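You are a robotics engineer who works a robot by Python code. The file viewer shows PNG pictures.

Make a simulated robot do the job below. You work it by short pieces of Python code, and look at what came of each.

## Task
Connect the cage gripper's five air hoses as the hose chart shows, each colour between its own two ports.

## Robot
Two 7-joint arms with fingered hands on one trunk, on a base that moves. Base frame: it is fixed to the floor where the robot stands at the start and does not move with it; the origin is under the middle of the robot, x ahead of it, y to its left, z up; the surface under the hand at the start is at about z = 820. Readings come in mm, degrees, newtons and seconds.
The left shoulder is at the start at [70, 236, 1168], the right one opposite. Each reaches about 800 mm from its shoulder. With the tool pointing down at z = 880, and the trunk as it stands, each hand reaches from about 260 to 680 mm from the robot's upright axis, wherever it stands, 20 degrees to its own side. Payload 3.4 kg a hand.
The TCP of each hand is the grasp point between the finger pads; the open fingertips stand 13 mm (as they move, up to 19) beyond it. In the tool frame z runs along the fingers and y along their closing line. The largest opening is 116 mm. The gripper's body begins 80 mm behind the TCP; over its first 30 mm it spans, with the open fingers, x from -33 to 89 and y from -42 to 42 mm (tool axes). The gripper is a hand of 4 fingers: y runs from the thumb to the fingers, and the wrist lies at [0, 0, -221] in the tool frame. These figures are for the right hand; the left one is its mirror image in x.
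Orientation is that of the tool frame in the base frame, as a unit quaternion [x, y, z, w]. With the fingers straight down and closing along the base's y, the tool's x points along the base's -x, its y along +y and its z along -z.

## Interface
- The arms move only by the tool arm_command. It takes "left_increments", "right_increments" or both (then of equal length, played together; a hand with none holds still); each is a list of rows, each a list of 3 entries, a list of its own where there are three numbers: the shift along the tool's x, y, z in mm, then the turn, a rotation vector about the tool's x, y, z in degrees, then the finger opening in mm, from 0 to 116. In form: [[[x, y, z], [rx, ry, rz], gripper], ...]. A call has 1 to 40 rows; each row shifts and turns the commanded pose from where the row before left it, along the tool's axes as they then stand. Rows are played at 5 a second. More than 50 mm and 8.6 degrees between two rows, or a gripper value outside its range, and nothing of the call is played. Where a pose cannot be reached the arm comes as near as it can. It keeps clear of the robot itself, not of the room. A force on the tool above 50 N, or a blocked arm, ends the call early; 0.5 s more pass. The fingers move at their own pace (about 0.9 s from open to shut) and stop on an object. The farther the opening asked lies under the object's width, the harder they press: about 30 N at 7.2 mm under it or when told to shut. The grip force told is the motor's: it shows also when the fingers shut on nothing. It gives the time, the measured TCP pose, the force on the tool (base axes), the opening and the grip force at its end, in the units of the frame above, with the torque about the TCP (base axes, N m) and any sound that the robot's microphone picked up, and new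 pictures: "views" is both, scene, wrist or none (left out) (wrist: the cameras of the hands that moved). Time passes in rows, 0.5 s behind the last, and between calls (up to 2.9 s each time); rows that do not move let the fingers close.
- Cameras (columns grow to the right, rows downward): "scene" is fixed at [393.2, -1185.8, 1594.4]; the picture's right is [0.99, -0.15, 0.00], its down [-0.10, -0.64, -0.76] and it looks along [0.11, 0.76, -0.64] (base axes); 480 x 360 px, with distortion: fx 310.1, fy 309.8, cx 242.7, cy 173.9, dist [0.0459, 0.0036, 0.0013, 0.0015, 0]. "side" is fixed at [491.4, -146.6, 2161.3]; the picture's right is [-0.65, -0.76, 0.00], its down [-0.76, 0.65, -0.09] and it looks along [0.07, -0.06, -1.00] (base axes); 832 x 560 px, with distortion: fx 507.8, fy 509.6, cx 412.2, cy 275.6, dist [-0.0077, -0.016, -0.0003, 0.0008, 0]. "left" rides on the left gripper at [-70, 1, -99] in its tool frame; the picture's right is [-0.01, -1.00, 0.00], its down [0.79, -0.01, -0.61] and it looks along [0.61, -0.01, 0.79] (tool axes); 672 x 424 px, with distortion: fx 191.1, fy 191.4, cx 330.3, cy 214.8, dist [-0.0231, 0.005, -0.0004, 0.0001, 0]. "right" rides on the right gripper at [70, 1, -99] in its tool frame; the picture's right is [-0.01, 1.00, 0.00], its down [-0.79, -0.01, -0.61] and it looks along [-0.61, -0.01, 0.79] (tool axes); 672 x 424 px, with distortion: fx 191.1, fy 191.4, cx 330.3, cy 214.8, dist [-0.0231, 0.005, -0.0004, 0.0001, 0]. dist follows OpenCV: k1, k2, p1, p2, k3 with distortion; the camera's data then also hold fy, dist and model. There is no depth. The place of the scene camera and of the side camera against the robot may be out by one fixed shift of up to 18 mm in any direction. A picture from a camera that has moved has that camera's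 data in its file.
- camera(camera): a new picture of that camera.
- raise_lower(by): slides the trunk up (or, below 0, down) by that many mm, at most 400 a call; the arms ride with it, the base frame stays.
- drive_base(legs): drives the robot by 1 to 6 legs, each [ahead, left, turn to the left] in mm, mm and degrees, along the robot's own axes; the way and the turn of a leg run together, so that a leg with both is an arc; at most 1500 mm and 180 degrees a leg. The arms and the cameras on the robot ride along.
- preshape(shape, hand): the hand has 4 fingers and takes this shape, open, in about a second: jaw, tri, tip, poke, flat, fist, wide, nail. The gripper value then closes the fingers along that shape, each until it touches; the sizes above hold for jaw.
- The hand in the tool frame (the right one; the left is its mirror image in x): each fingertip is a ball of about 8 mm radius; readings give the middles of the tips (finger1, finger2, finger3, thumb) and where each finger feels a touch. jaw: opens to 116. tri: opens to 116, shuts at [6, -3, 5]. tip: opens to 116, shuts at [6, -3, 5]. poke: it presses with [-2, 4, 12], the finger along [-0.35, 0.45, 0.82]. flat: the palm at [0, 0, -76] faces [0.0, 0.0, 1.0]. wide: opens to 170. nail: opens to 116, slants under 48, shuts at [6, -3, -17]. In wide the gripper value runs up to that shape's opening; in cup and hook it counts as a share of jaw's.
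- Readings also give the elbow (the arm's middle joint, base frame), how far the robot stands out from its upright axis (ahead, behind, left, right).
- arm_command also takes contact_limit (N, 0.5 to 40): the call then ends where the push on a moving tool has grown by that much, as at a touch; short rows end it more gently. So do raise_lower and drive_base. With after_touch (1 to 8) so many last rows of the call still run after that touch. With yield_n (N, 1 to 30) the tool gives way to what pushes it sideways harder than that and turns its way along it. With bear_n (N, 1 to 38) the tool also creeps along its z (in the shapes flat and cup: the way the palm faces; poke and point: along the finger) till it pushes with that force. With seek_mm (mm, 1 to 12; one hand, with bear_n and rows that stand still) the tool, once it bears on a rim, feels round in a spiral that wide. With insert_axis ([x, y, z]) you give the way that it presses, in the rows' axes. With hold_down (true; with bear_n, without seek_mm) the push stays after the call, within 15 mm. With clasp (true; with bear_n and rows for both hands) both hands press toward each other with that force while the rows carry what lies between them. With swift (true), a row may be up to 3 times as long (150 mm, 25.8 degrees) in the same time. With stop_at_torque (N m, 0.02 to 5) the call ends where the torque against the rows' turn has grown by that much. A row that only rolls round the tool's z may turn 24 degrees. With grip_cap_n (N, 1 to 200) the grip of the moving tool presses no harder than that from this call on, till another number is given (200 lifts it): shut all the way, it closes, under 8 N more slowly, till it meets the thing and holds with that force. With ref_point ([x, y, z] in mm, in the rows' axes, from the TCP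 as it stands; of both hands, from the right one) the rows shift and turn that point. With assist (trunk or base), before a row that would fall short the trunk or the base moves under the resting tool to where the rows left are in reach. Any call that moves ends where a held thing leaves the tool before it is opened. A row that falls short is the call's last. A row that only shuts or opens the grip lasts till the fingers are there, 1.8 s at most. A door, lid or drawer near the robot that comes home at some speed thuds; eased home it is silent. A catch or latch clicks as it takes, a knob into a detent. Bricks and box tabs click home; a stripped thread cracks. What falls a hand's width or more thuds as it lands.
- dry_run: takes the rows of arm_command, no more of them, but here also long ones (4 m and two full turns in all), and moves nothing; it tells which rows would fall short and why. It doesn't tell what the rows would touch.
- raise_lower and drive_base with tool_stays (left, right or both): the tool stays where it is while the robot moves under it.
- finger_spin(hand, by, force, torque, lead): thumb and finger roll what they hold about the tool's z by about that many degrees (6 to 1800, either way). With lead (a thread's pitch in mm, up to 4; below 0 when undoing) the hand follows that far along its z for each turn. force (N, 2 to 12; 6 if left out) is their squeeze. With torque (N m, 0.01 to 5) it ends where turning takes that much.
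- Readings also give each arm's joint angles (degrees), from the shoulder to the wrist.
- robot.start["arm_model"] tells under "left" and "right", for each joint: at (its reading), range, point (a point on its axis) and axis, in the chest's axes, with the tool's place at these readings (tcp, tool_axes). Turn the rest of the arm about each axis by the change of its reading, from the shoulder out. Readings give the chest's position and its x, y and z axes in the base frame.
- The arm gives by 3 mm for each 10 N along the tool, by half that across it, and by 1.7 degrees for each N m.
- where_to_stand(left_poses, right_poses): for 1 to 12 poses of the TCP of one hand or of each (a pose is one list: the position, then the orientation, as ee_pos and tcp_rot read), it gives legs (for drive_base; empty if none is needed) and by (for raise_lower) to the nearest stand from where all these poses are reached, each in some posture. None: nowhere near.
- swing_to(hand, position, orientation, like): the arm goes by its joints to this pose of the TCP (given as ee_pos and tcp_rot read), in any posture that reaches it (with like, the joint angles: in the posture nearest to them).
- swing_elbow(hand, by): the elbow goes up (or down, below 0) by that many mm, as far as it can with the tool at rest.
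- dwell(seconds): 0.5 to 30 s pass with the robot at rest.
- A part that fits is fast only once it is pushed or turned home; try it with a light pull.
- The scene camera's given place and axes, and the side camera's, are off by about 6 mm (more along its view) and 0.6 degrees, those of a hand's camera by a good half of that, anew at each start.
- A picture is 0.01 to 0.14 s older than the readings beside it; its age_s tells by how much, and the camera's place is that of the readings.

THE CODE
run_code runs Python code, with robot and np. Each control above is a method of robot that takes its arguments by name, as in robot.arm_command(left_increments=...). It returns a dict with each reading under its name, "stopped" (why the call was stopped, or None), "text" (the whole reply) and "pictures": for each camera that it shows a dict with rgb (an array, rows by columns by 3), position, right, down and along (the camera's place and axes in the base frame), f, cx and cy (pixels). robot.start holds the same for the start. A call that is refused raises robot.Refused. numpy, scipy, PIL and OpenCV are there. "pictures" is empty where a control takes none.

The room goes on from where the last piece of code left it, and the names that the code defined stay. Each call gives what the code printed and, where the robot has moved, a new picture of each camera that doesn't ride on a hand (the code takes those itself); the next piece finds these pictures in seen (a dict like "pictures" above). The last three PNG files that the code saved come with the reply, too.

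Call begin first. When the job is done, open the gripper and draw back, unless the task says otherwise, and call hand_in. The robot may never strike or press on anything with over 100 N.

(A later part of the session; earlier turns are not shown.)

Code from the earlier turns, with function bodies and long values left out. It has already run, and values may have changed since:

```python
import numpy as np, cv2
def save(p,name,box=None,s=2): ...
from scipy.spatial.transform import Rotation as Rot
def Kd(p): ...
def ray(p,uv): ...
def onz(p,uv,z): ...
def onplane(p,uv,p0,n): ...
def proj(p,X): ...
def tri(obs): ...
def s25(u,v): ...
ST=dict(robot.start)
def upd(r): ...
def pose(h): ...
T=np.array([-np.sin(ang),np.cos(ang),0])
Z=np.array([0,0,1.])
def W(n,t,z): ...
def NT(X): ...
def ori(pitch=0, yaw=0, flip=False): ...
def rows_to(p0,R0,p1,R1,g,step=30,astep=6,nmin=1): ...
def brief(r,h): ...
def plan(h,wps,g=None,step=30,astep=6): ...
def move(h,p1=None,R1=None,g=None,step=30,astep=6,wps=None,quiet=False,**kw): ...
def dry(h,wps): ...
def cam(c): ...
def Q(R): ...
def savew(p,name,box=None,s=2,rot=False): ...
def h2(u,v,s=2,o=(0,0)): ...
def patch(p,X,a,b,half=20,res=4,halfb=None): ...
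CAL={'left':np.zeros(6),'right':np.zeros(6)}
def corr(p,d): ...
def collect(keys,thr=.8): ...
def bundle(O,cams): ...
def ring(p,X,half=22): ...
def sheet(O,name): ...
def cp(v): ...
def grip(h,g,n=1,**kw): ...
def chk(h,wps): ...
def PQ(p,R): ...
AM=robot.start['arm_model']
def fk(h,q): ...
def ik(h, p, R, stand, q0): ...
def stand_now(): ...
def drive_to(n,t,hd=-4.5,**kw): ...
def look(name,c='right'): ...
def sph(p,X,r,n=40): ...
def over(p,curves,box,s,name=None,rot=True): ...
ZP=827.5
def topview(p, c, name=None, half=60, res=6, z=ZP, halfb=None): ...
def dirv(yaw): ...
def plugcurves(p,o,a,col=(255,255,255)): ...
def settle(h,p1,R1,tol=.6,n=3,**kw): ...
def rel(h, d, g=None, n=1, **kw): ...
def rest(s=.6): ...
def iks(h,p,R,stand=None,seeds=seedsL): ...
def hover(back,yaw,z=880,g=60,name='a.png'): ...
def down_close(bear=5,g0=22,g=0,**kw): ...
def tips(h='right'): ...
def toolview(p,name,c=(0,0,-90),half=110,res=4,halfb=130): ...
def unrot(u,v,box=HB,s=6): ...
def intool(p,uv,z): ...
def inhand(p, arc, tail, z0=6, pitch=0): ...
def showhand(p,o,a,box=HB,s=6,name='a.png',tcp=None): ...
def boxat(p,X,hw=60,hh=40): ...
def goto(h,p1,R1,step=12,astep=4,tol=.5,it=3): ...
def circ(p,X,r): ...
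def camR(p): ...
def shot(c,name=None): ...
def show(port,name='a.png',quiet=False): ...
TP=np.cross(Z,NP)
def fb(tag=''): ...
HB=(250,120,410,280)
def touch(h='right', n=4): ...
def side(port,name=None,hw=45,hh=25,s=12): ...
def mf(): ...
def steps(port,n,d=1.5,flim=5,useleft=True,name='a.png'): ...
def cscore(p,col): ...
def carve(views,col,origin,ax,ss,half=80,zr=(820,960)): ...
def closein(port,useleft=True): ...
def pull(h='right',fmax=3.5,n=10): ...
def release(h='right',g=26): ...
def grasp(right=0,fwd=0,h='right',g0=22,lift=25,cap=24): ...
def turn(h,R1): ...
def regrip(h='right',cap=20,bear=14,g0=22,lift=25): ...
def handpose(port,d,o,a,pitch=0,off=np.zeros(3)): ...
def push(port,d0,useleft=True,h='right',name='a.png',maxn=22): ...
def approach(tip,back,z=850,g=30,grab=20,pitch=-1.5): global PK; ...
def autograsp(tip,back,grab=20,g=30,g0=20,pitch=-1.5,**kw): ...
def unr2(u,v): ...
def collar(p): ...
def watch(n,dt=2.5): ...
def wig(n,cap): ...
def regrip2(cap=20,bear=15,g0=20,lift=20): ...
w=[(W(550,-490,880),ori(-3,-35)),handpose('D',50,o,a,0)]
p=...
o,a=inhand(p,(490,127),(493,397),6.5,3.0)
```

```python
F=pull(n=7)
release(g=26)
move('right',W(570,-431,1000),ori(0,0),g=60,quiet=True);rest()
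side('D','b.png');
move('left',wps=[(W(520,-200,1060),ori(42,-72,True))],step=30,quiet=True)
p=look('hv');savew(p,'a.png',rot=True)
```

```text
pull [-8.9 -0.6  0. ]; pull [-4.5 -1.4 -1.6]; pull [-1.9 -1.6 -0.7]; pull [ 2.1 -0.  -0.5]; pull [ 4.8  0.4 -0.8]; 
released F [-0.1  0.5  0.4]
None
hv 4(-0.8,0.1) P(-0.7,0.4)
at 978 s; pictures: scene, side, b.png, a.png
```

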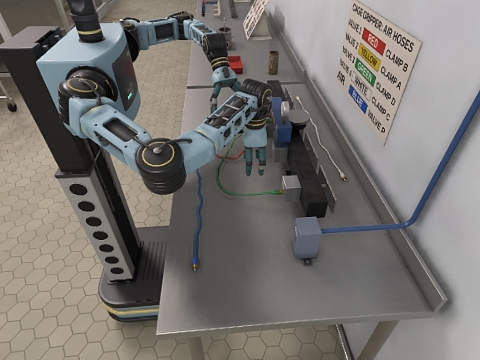

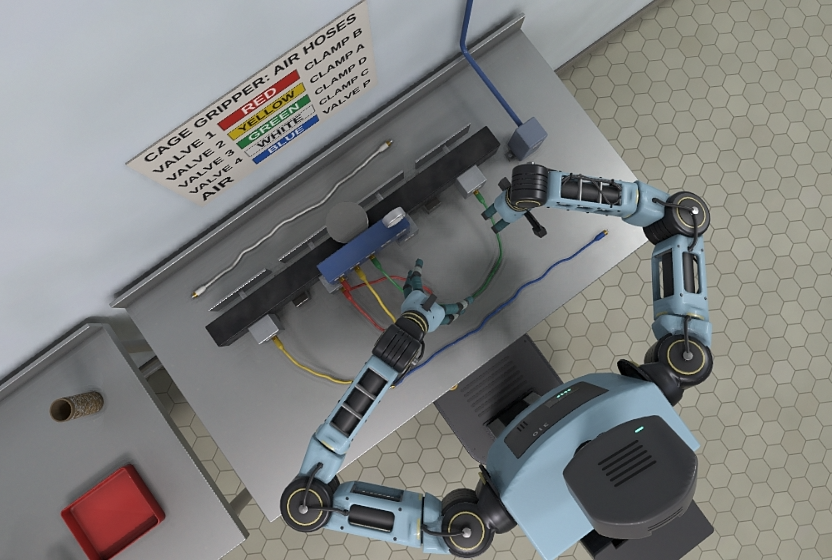

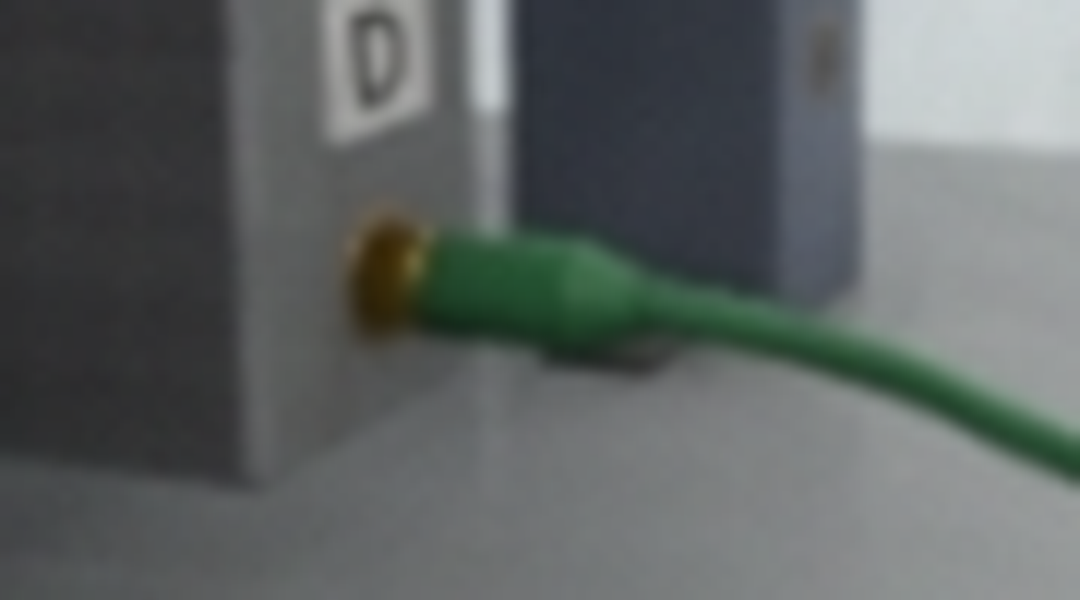

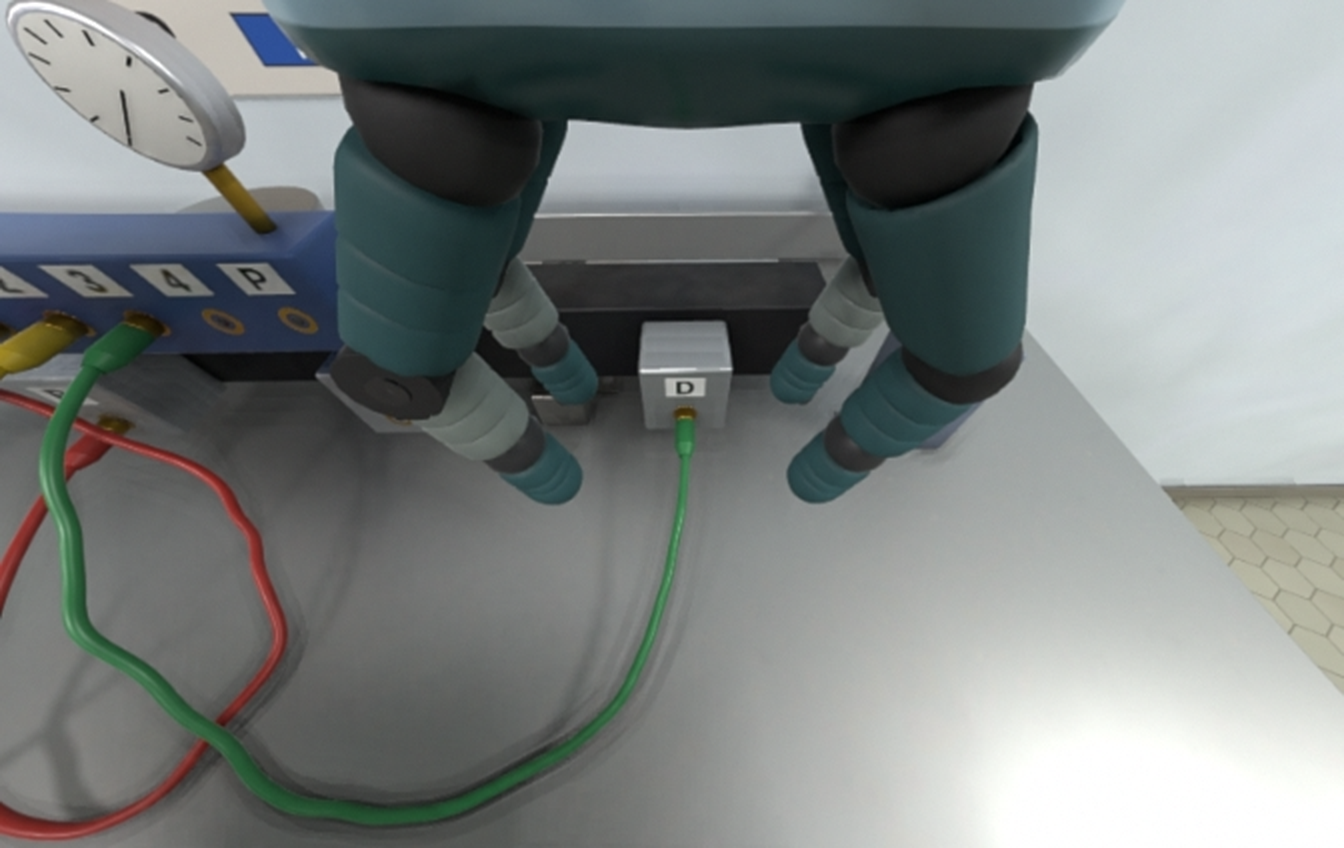

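```python
s=seen['side'];print(s.keys(), CAL.keys())
q=corr(s,CAL['side']) if 'side' in CAL else s
topview(q,W(870,0,0),'a.png',420,2,halfb=170)
qR=np.array(ST['right_joint angles']);qL=np.array([60,-45,70,95,-70,85,-40.])
print(ST['left_joint angles'],AM['left']['range'],AM['right']['range'])
for st in [(300,0,1225,0),(320,0,1225,0),(335,0,1225,0),(320,0,1170,0),(335,0,1170,0)]:
    print(st,'R',ik('right',W(915,-275,834),ori(-3,-80),st,qR))
    iks('left',W(890,250,834),ori(0,95,True),st)
```

```text
dict_keys(['position', 'right', 'down', 'along', 'f', 'cx', 'cy', 'fy', 'dist', 'model', 'age_s', 'rgb']) dict_keys(['left', 'right'])
[83.7, 52.8, -83.2, 123.9, -91.2, 51.6, 88.3] [[-66.0, 170.0], [-23.0, 147.0], [-147.0, 147.0], [2.0, 144.0], [-164.0, 164.0], [-115.0, 115.0], [-172.0, 172.0]] [[-66.0, 170.0], [-23.0, 147.0], [-147.0, 147.0], [2.0, 144.0], [-164.0, 164.0], [-115.0, 115.0], [-172.0, 172.0]]
(300, 0, 1225, 0) R (array([ 68.3,  15.9, -68.1,  21.9,  71. , -76.8,  -6.1]), np.float64(0.030312948255504055), np.float64(19.869356732692463), array([ 623.2, -283.5, 1136.4]))
    [  73.   27.  -93.   49.  -94.   72. -152.] m 20 [ 613.  336. 1150.]
    [ 67.  27. -79.  49.  75. -77.  27.] m 38 [ 607.  335. 1131.]
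    [ 54.  20. -45.  49.  45. -88.  21.] m 27 [ 593.  312. 1086.]
(320, 0, 1225, 0) R (array([ 66.6,  27.2, -75.7,  42.6,  76.7, -76.8,   4. ]), np.float64(0.0018621178719788695), np.float64(38.18604899900991), array([ 625.7, -334.5, 1131.1]))
    [  73.   32.  -94.   59.  -96.   72. -147.] m 25 [ 623.  360. 1153.]
    [ 67.  32. -82.  59.  75. -77.  32.] m 38 [ 616.  360. 1132.]
    [ 53.  27. -54.  59.  54. -87.  27.] m 28 [ 602.  343. 1088.]
(335, 0, 1225, 0) R (array([ 66. ,  32.3, -77.8,  51.8,  77.8, -76.4,   8.4]), np.float64(0.001317339095012684), np.float64(38.59810093425098), array([ 630.3, -356.6, 1131.5]))
    [  73.   36.  -95.   66.  -97.   72. -144.] m 28 [ 630.  375. 1155.]
    [ 66.  36. -83.  66.  75. -77.  35.] m 38 [ 623.  375. 1133.]
    [ 50.  30. -52.  66.  54. -89.  30.] m 26 [ 605.  355. 1080.]
(320, 0, 1170, 0) R (array([ 73.9,  32.6, -81.9,  51.8,  82.9, -80.7,   8.6]), np.float64(0.0017134711421815088), np.float64(34.30424659565868), array([ 625.1, -357.6, 1106.8]))
    [  80.   36.  -95.   66.  -93.   77. -144.] m 28 [ 622.  376. 1126.]
    [ 75.  36. -86.  66.  81. -80.  35.] m 35 [ 618.  376. 1110.]
    [ 57.  30. -52.  66.  56. -94.  30.] m 21 [ 604.  356. 1048.]
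(335, 0, 1170, 0) R (array([ 73.7,  36.8, -83.2,  59.5,  83.4, -80.2,  12.1]), np.float64(0.0016104406275634859), np.float64(34.81162355060047), array([ 630.3, -375.4, 1108.2]))
    [  80.   39.  -96.   72.  -94.   77. -141.] m 31 [ 629.  389. 1128.]
    [ 75.  39. -87.  72.  81. -80.  38.] m 35 [ 625.  389. 1112.]
    [ 58.  35. -59.  72.  62. -92.  34.] m 23 [ 612.  376. 1057.]
at 978 s; pictures: a.png
```

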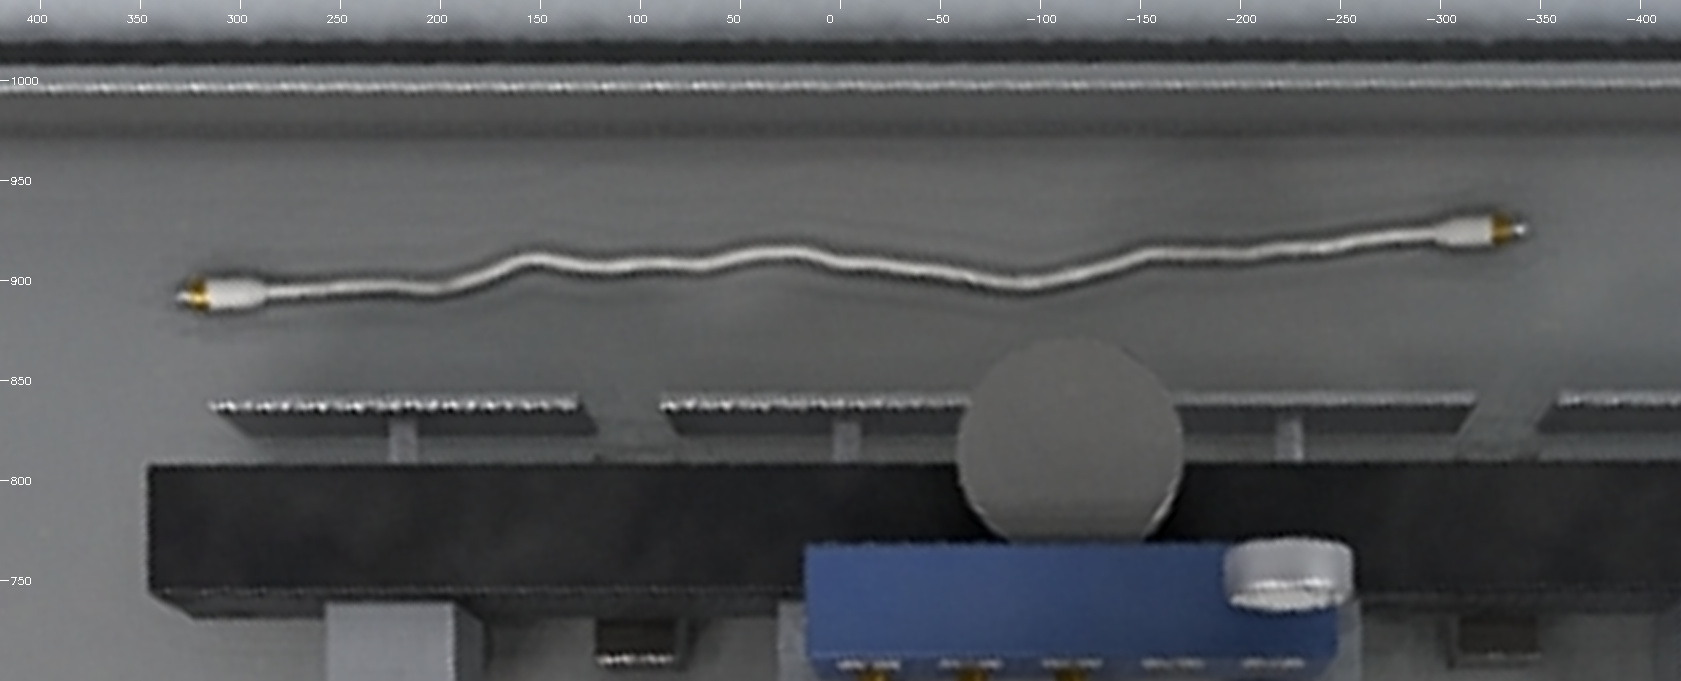

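```python
bx=NT(list(ST['robot x, y, heading'][:2])+[0]);print(bx)
wr=[(W(bx[0]+390,bx[1]-290,1170),ori(0,-80))]
wl=[(W(bx[0]+400,bx[1]+150,1130),ori(15,-10,True)),(W(bx[0]+400,bx[1]+270,1170),ori(0,75,True))]
if chk('right',wr) and chk('left',wl):
    move('right',wps=wr,g=60);move('left',wps=wl,g=60,astep=7)
    drive_to(85,0);drive_to(250,0)
    r=robot.camera(camera='scene');savew(r['pictures']['scene'],'a.png',box=(60,0,380,280),s=4)
```

```text
[  85.8 -216.1    0. ]
left hand would fall short: row 16, 17, 18, 19, 20 (row 16: joint 3, 7 at its end (1 is at the shoulder); short by 11.0 mm and 8.0 degrees; another posture of the arm reaches the last pose; with assist the robot looks for a place from which the rows are in reach)
left fingertips at the last pose, as now bent (base frame): [[546.0, -28.0, 1165.0], [559.0, 8.0, 1165.0], [435.0, 53.0, 1166.0], [422.0, 18.0, 1166.0]]
at 978 s; pictures: scene, side
```

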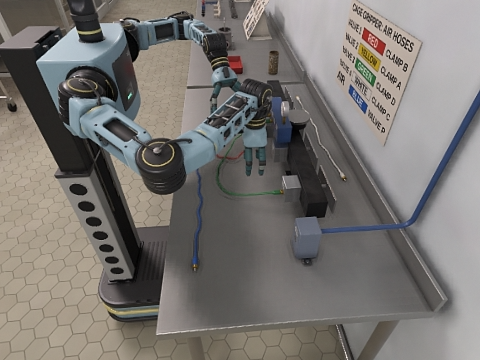

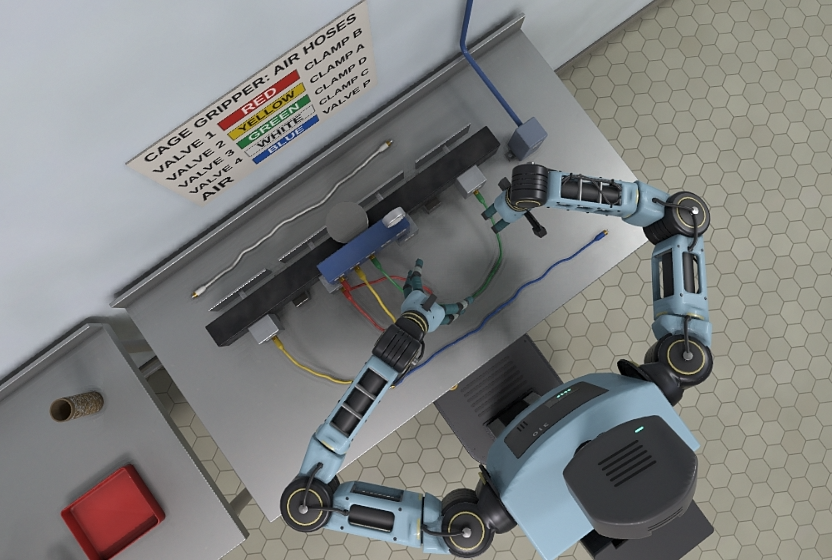

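```python
wl=[(W(bx[0]+400,bx[1]+150,1130),ori(15,-80,True)),(W(bx[0]+400,bx[1]+290,1170),ori(0,-88,True))]
if chk('right',wr) and chk('left',wl):
    move('right',wps=wr,g=60);move('left',wps=wl,g=60,astep=7)
    drive_to(85,0);drive_to(250,0)
    r=robot.camera(camera='scene');savew(r['pictures']['scene'],'a.png',box=(60,0,380,280),s=4)
```

```text
right t=982 NT [ 474.1 -505.  1169.6] F [-0.7  0.3 -0.1] gap 59.5 gf 0.1 stop None J [  91   69  -61  117  104 -116   42]
    err 2.0 mm 0.4 deg
left t=984 NT [ 484.6   74.9 1169.7] F [-0.2 -0.3 -0.1] gap 59.8 gf 0.0 stop None J [104  70 -77 114 -74 111  50]
    err 1.6 mm 0.7 deg
base [83.1  0.1  0. ] -4.3 None
base [252.9  -5.3   0. ] -4.3 None
at 989 s; pictures: scene, side, a.png
```

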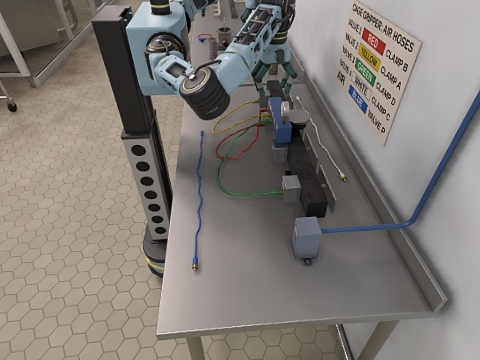

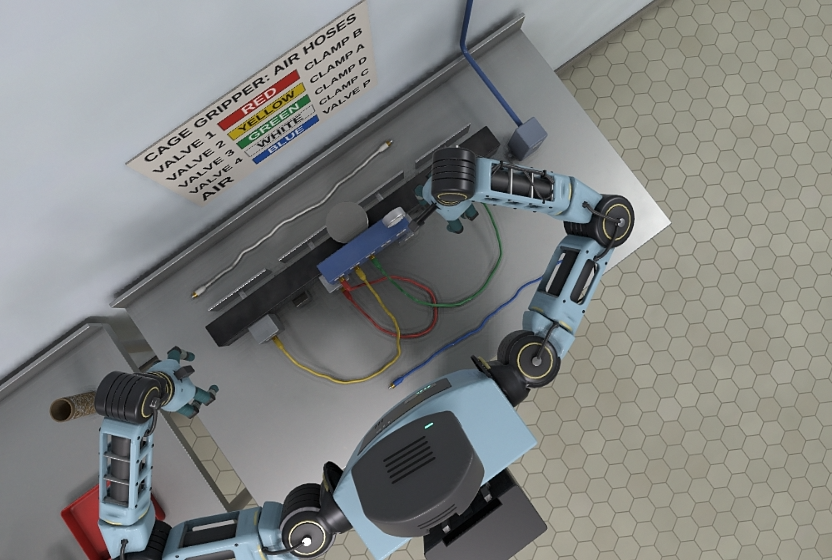

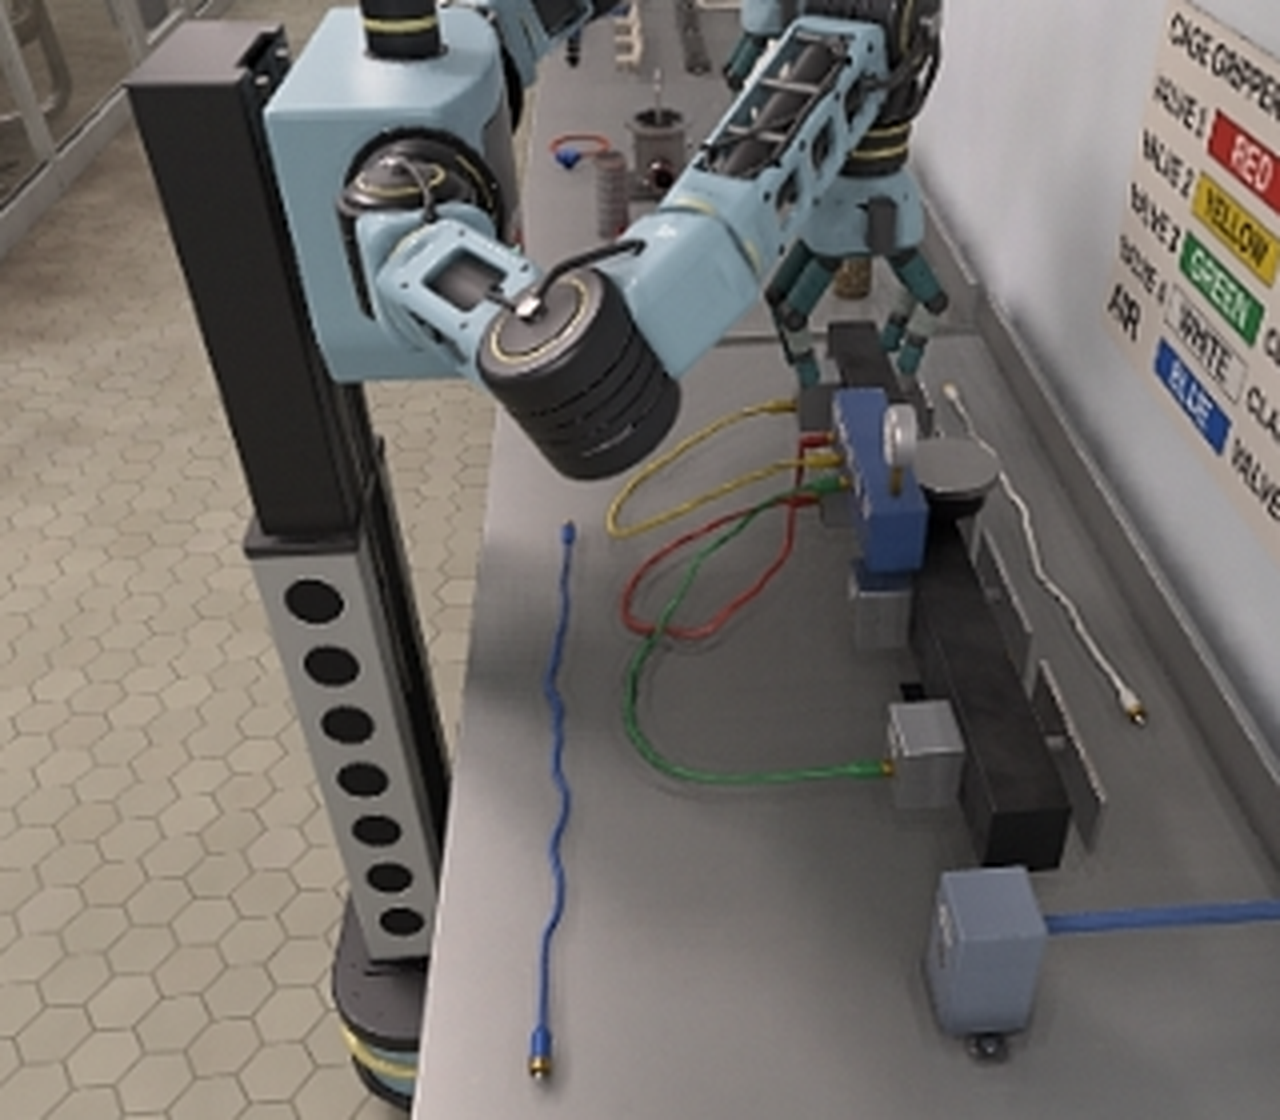

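```python
drive_to(322,-35)
wr=[(W(800,-320,1130),ori(0,-85)),(W(880,-305,1010),ori(0,-87))]
wl=[(W(800,270,1130),ori(0,-90,True)),(W(875,280,1010),ori(0,-92,True))]
if chk('right',wr) and chk('left',wl):
    move('right',wps=wr,g=30,step=20);move('left',wps=wl,g=30,step=20);rest()
    p=look('hv');savew(p,'a.png',rot=True);pl=look('hl','left');savew(pl,'b.png',rot=True)
    print(NT(ST['right_elbow']),NT(ST['left_elbow']),NT(ST['chest position']))
```

```text
base [315.1 -34.8   0. ] -5.0 None
right t=995 NT [ 880.7 -305.3 1009. ] F [-0.1  0.6 -0.5] gap 28.9 gf 0.0 stop None J [ 81  44 -77  76  82 -94  28]
    err 1.2 mm 0.1 deg
left t=998 NT [ 872.7  281.1 1010. ] F [-0.4  0.2  0.1] gap 29.9 gf 0.0 stop None J [ 87  50 -85  77 -92  92  26]
    err 2.6 mm 0.4 deg
hv 
hl 
[ 604.2 -437.9 1208.3] [ 585.3  395.4 1223.2] [ 323.6  -31.8 1232. ]
at 999 s; pictures: scene, side, a.png, b.png
```

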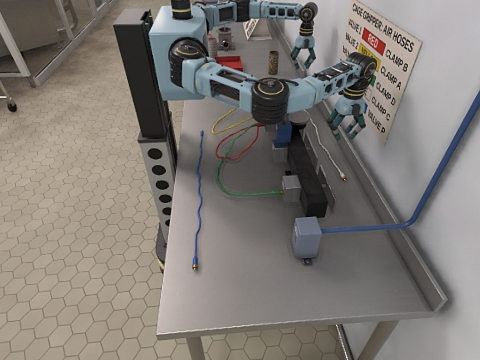

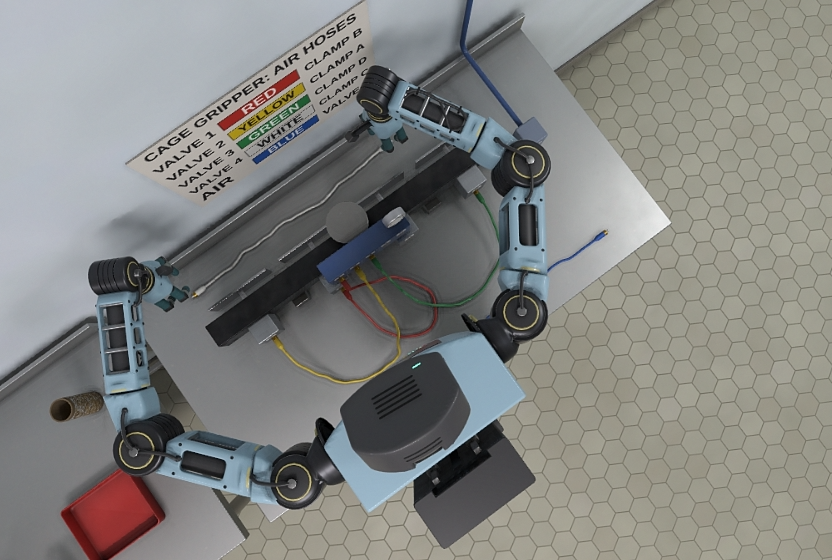

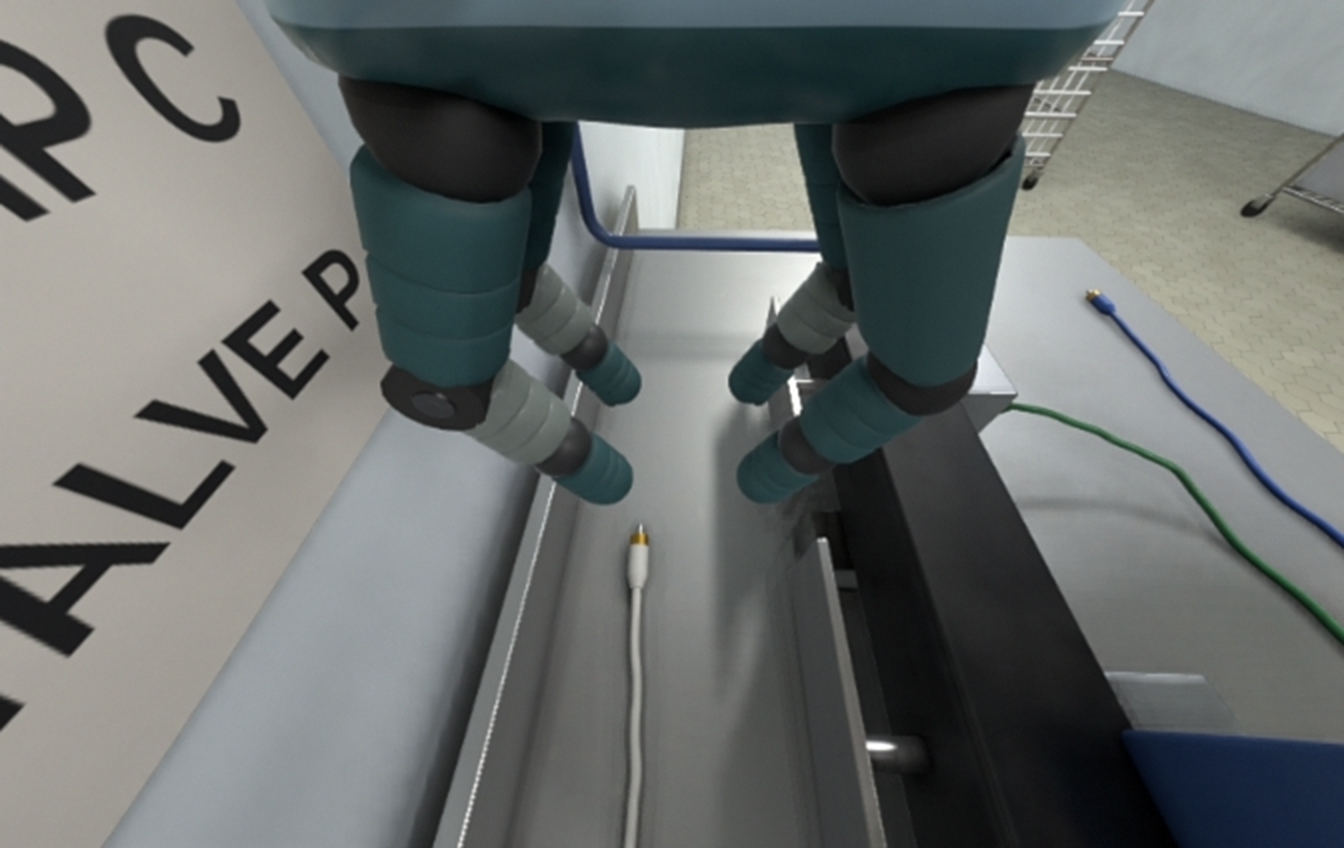

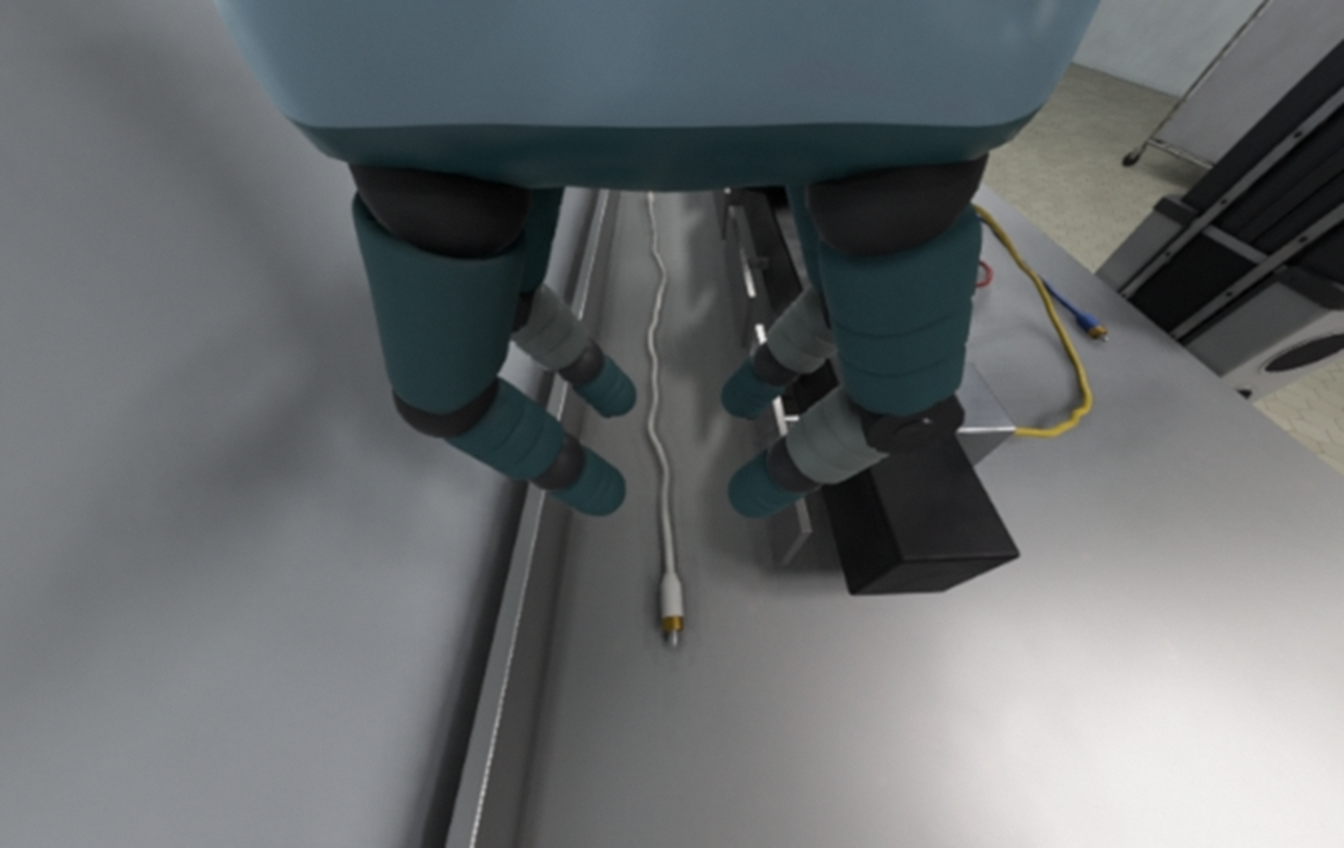

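```python
for nm,uv,z in [('tip',(641,524),ZP),('tail',(637,588),ZP),('foot',(575,520),820.5),('foot',(512,800),820.5),('top',(550,490),880),('top',(463,840),880),('top',(550,490),900),('plate top',(822,540),925),('plate top',(880,840),925),('plate bot',(795,570),835),('wall',(240,0),1150),('chartbot',(118,560),1030)]:
    print(nm,NT(onz(p,unr2(*uv),z)))
for nm,uv,z in [('tip',(674,645),ZP),('tail',(671,572),ZP),('foot',(570,520),820.5),('foot',(520,840),820.5),('top',(540,500),880),('plate top',(808,530),925),('plate bot',(787,563),835)]:
    print('L',nm,NT(onz(pl,unr2(*uv),z)))
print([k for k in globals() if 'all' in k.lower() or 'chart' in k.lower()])
```

```text
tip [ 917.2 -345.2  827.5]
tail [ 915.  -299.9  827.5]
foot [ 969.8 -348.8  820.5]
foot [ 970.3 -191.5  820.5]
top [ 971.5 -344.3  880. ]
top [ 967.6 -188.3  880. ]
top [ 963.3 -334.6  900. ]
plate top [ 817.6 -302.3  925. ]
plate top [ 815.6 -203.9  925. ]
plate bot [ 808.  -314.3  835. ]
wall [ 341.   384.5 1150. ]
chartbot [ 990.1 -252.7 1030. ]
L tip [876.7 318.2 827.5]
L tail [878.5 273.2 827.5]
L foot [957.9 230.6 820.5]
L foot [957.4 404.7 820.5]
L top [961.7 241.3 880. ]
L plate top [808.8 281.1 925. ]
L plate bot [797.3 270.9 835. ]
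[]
at 999 s; pictures: none, as the robot has not moved
```

```python
move('right',W(895,-262,900),ori(0,-86),g=16,step=15,contact_limit=4);rest()
p=look('hv');topview(p,W(915,-280,0),'a.png',70,6,z=824);savew(p,'b.png',rot=True)
print(NT(ST['right_elbow']))
```

```text
right t=1004 NT [ 895.8 -261.5  901.8] F [-1.2  0.8 -0.7] gap 16.0 gf 0.0 stop None J [ 72  34 -80  67  76 -84  28]
    err 2.0 mm 0.4 deg
hv 
[ 621.4 -396.4 1162.2]
at 1004 s; pictures: scene, side, a.png, b.png
```

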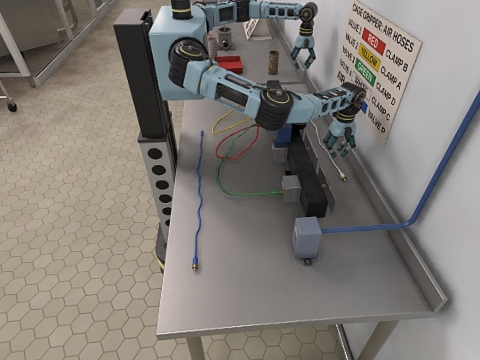

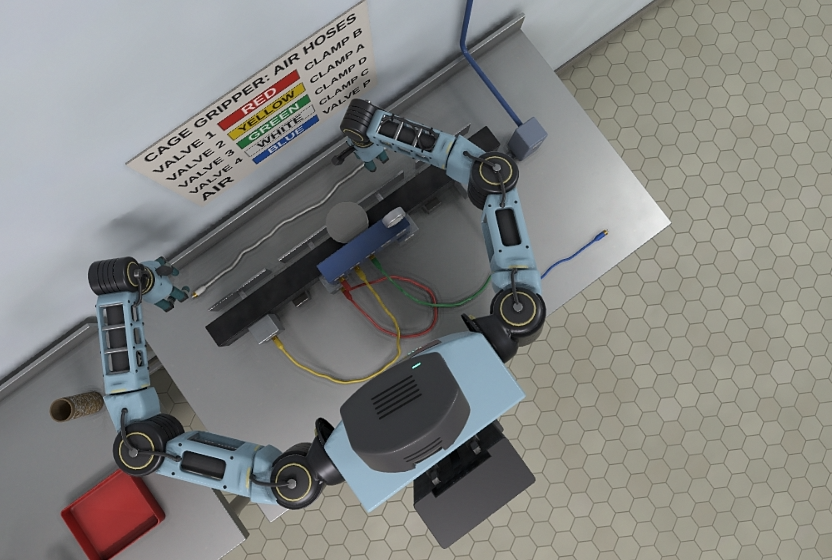

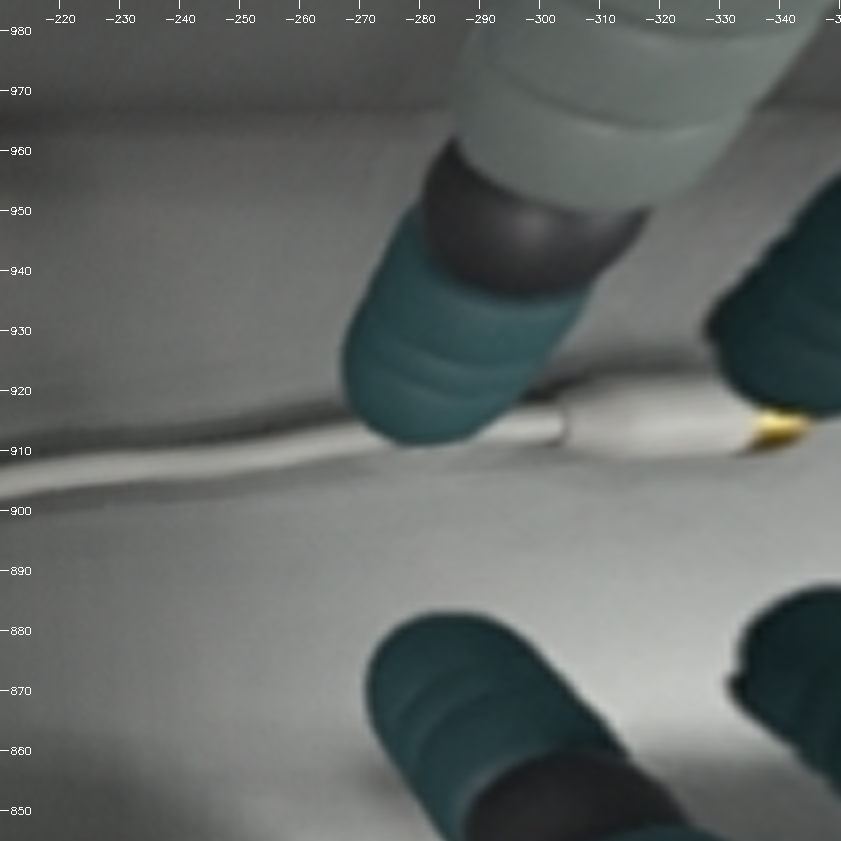

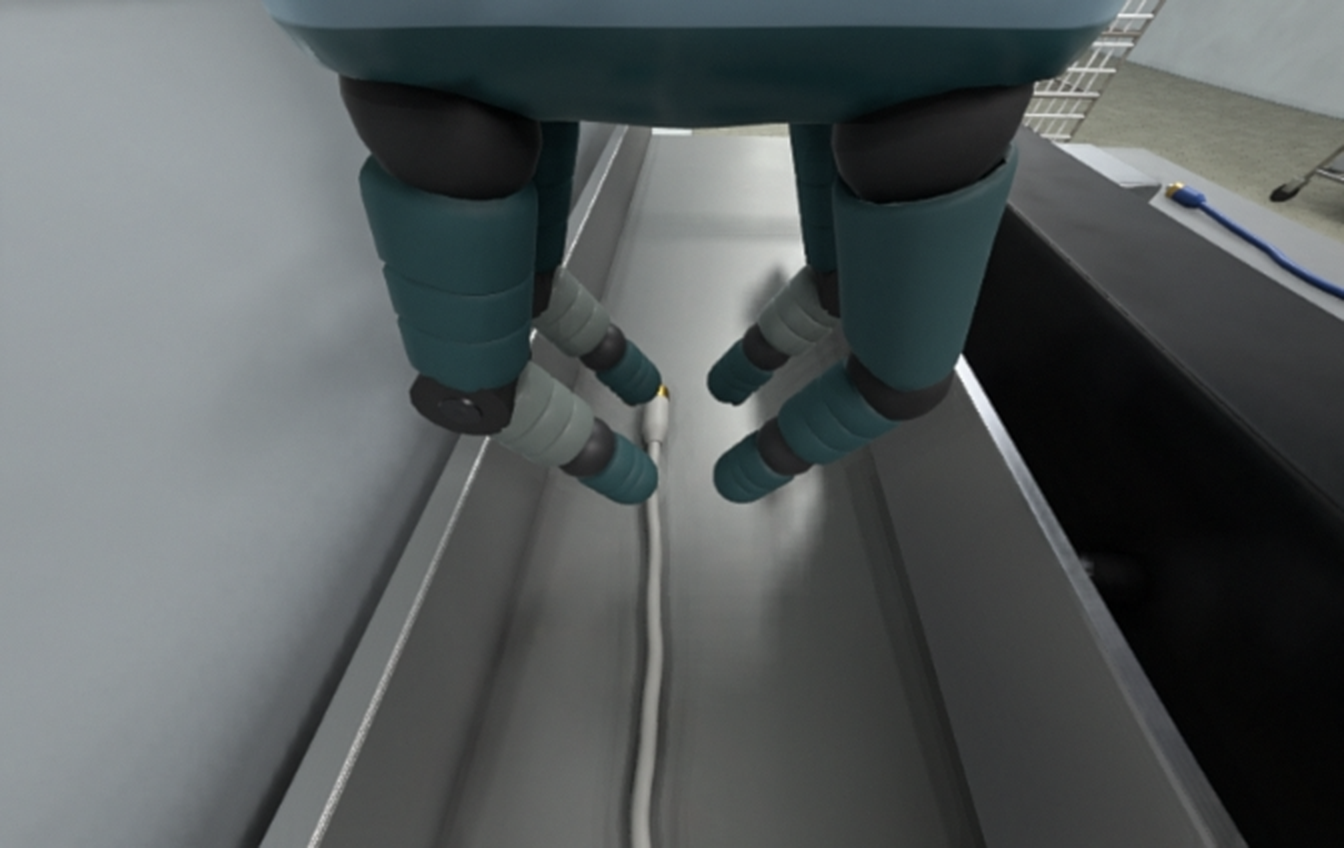

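```python
Rr=Rot.from_rotvec(-np.radians(6)*T).as_matrix()@ori(0,-85);print(NT(Rr[:,2]))
move('right',W(906.5,-252,880),Rr,step=10,contact_limit=3);rest(.5)
r=rel('right',-Z*43,n=10,contact_limit=3);brief(r,'right')
p=look('hv');savew(p,'a.png',rot=True)
if not r['stopped'] or NT(r['right_ee_pos'])[2]<839:
    r=grip('right',16,5,bear_n=5);brief(r,'right')
    r=grip('right',0,7,bear_n=5,grip_cap_n=12);brief(r,'right');tips()
    rel('right',Z*3,n=1)
    move('right',W(880,-252,838),ori(0,-90),step=6,astep=3,contact_limit=4)
    p=look('hv');savew(p,'b.png',rot=True)
```

```text
[ 0.1  0.  -1. ]
right t=1006 NT [ 906.2 -250.3  879.5] F [0.4 0.5 0.4] gap 16.0 gf 0.1 stop None J [ 69  35 -80  70  72 -77  30]
    err 1.8 mm 0.4 deg
right t=1010 NT [ 906.6 -251.2  835.3] F [ 0.3 -0.3 -0.3] gap 16.3 gf 0.1 stop stopped in row 10 (right hand): the force on the tool changed by as much as was asked; the commanded pose now lies on the row's line, as far along as the tool got J [ 67  32 -84  64  72 -71  29]
hv 
right t=1011 NT [ 906.4 -251.4  835.2] F [-1.6 -0.2  5.8] gap 15.7 gf 0.1 stop None J [ 67  32 -84  64  72 -71  28]
   > right_touch: [-, -, -, [18.9, -17.0, 13.5]]
right t=1013 NT [ 907.  -251.6  835.8] F [-1.   0.   3.9] gap 0.2 gf 12.0 stop None J [ 67  32 -84  64  72 -71  28]
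   > right_touch: [-, -, [-17.2, -5.8, 13.8], -]
   tips [[18.3, 7.0, 6.6], [-18.9, 7.2, 7.1], [-18.7, -7.7, 5.6], [19.0, -4.8, 5.9]] touch ['right_touch: [-, -, [-17.2, -5.8, 13.8], -]']
right t=1016 NT [ 880.3 -251.9  838.1] F [ 0.3 -0.5  0. ] gap 0.2 gf 12.5 stop None J [ 67  33 -83  67  74 -76  34]
    err 0.4 mm 0.6 deg
hv
at 1016 s; pictures: scene, side, a.png, b.png
```

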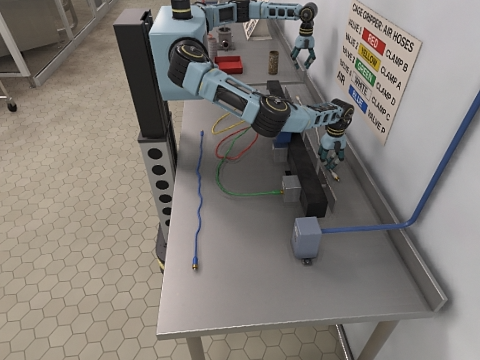

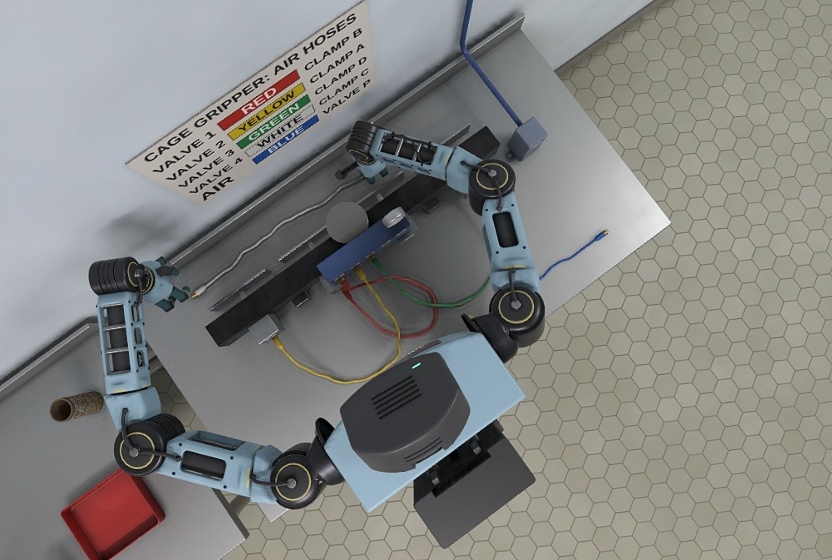

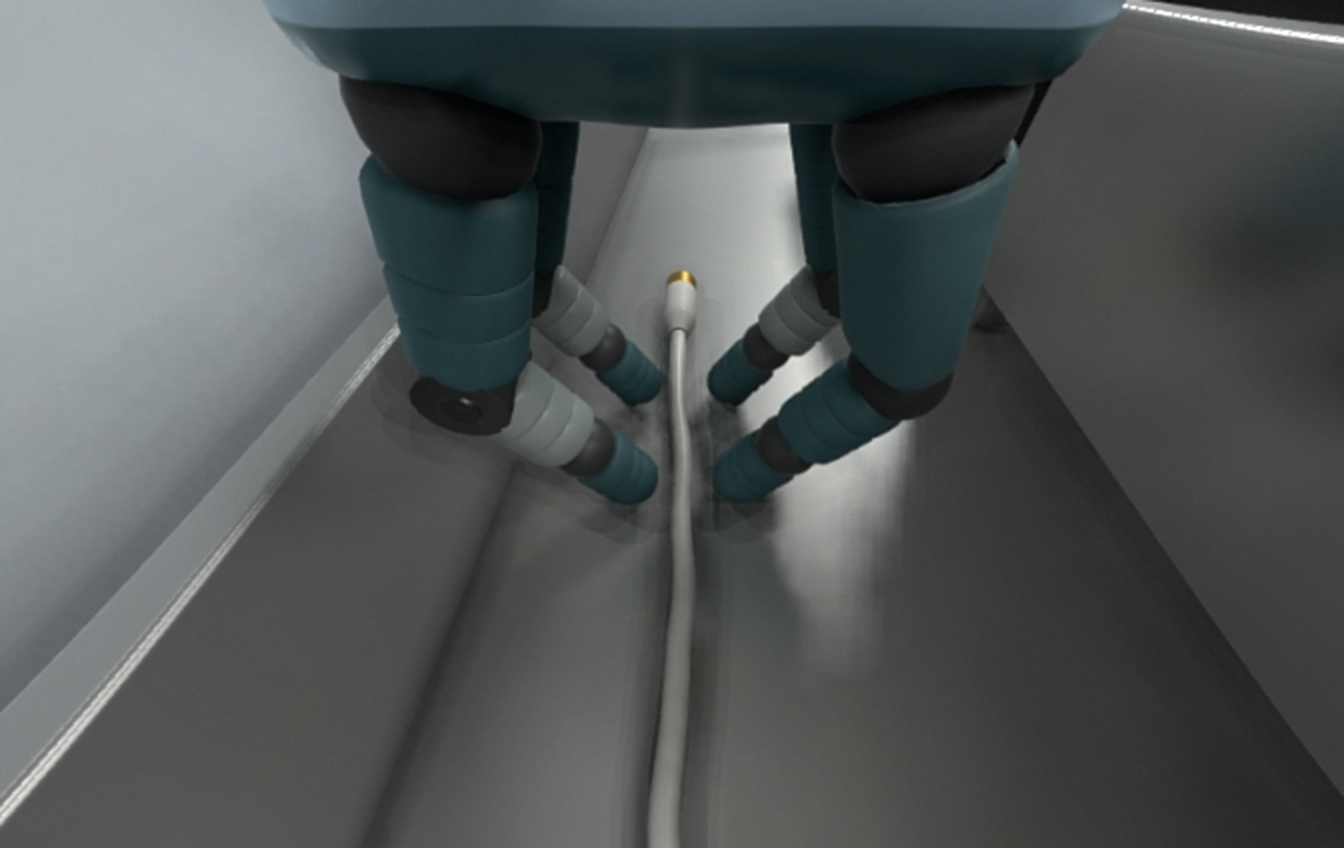

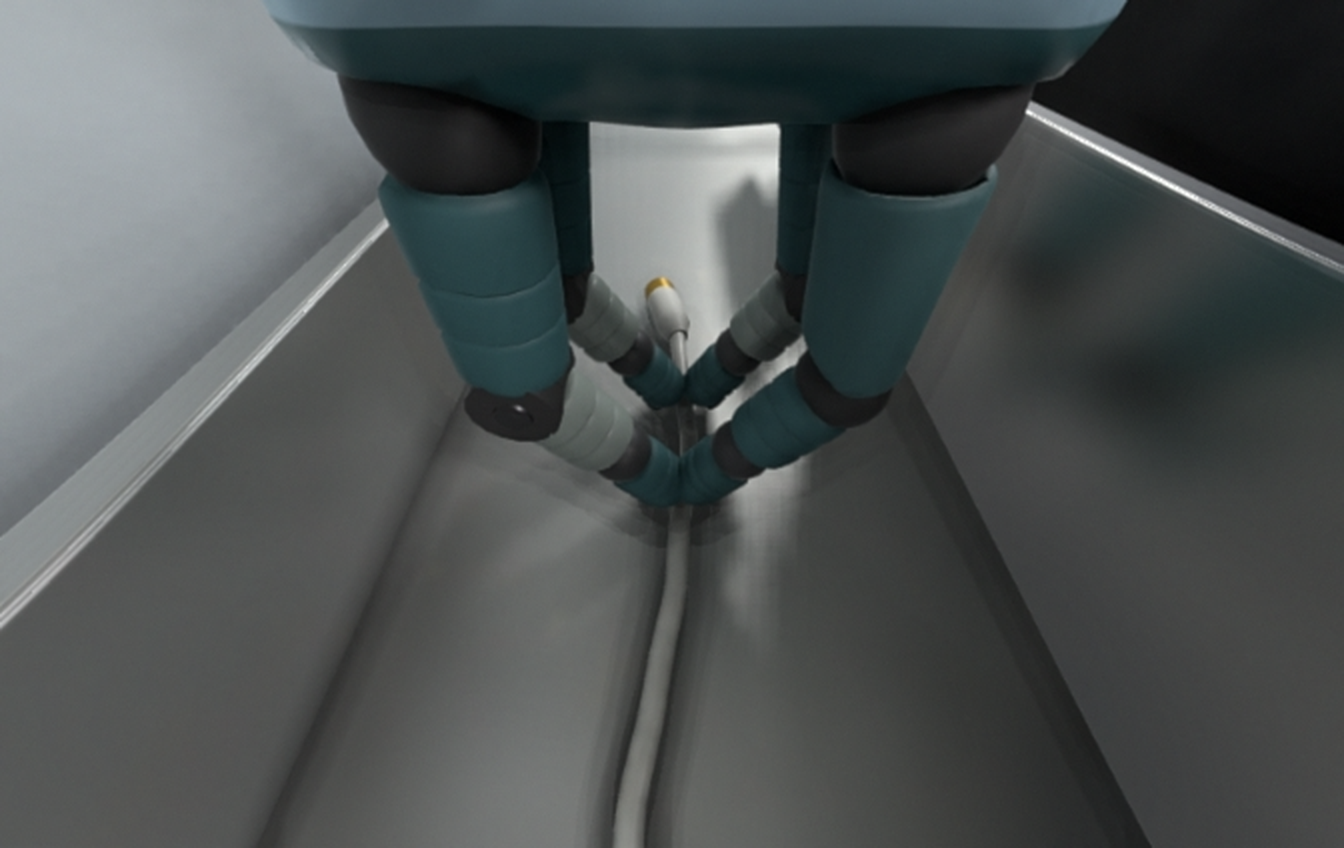

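```python
rel('right',-Z*2,n=1);grip('right',22,4);rel('right',Z*55,n=5)
move('right',W(884,-300,895),ori(0,-84),g=44,step=15,quiet=True)
move('left',W(878,245,895),ori(0,-90,True),g=24,step=15,contact_limit=4);rest()
p=look('hv');topview(p,W(890,-320,0),'a.png',60,7)
pl=look('hl','left');topview(pl,W(880,265,0),'b.png',70,6,z=824)
```

```text
left t=1026 NT [878.8 245.2 895.4] F [-0.8  0.4 -0.2] gap 23.4 gf 0.0 stop None J [ 75  43 -87  72 -98  80  30]
    err 0.9 mm 0.3 deg
hv 
hl
at 1027 s; pictures: scene, side, a.png, b.png
```

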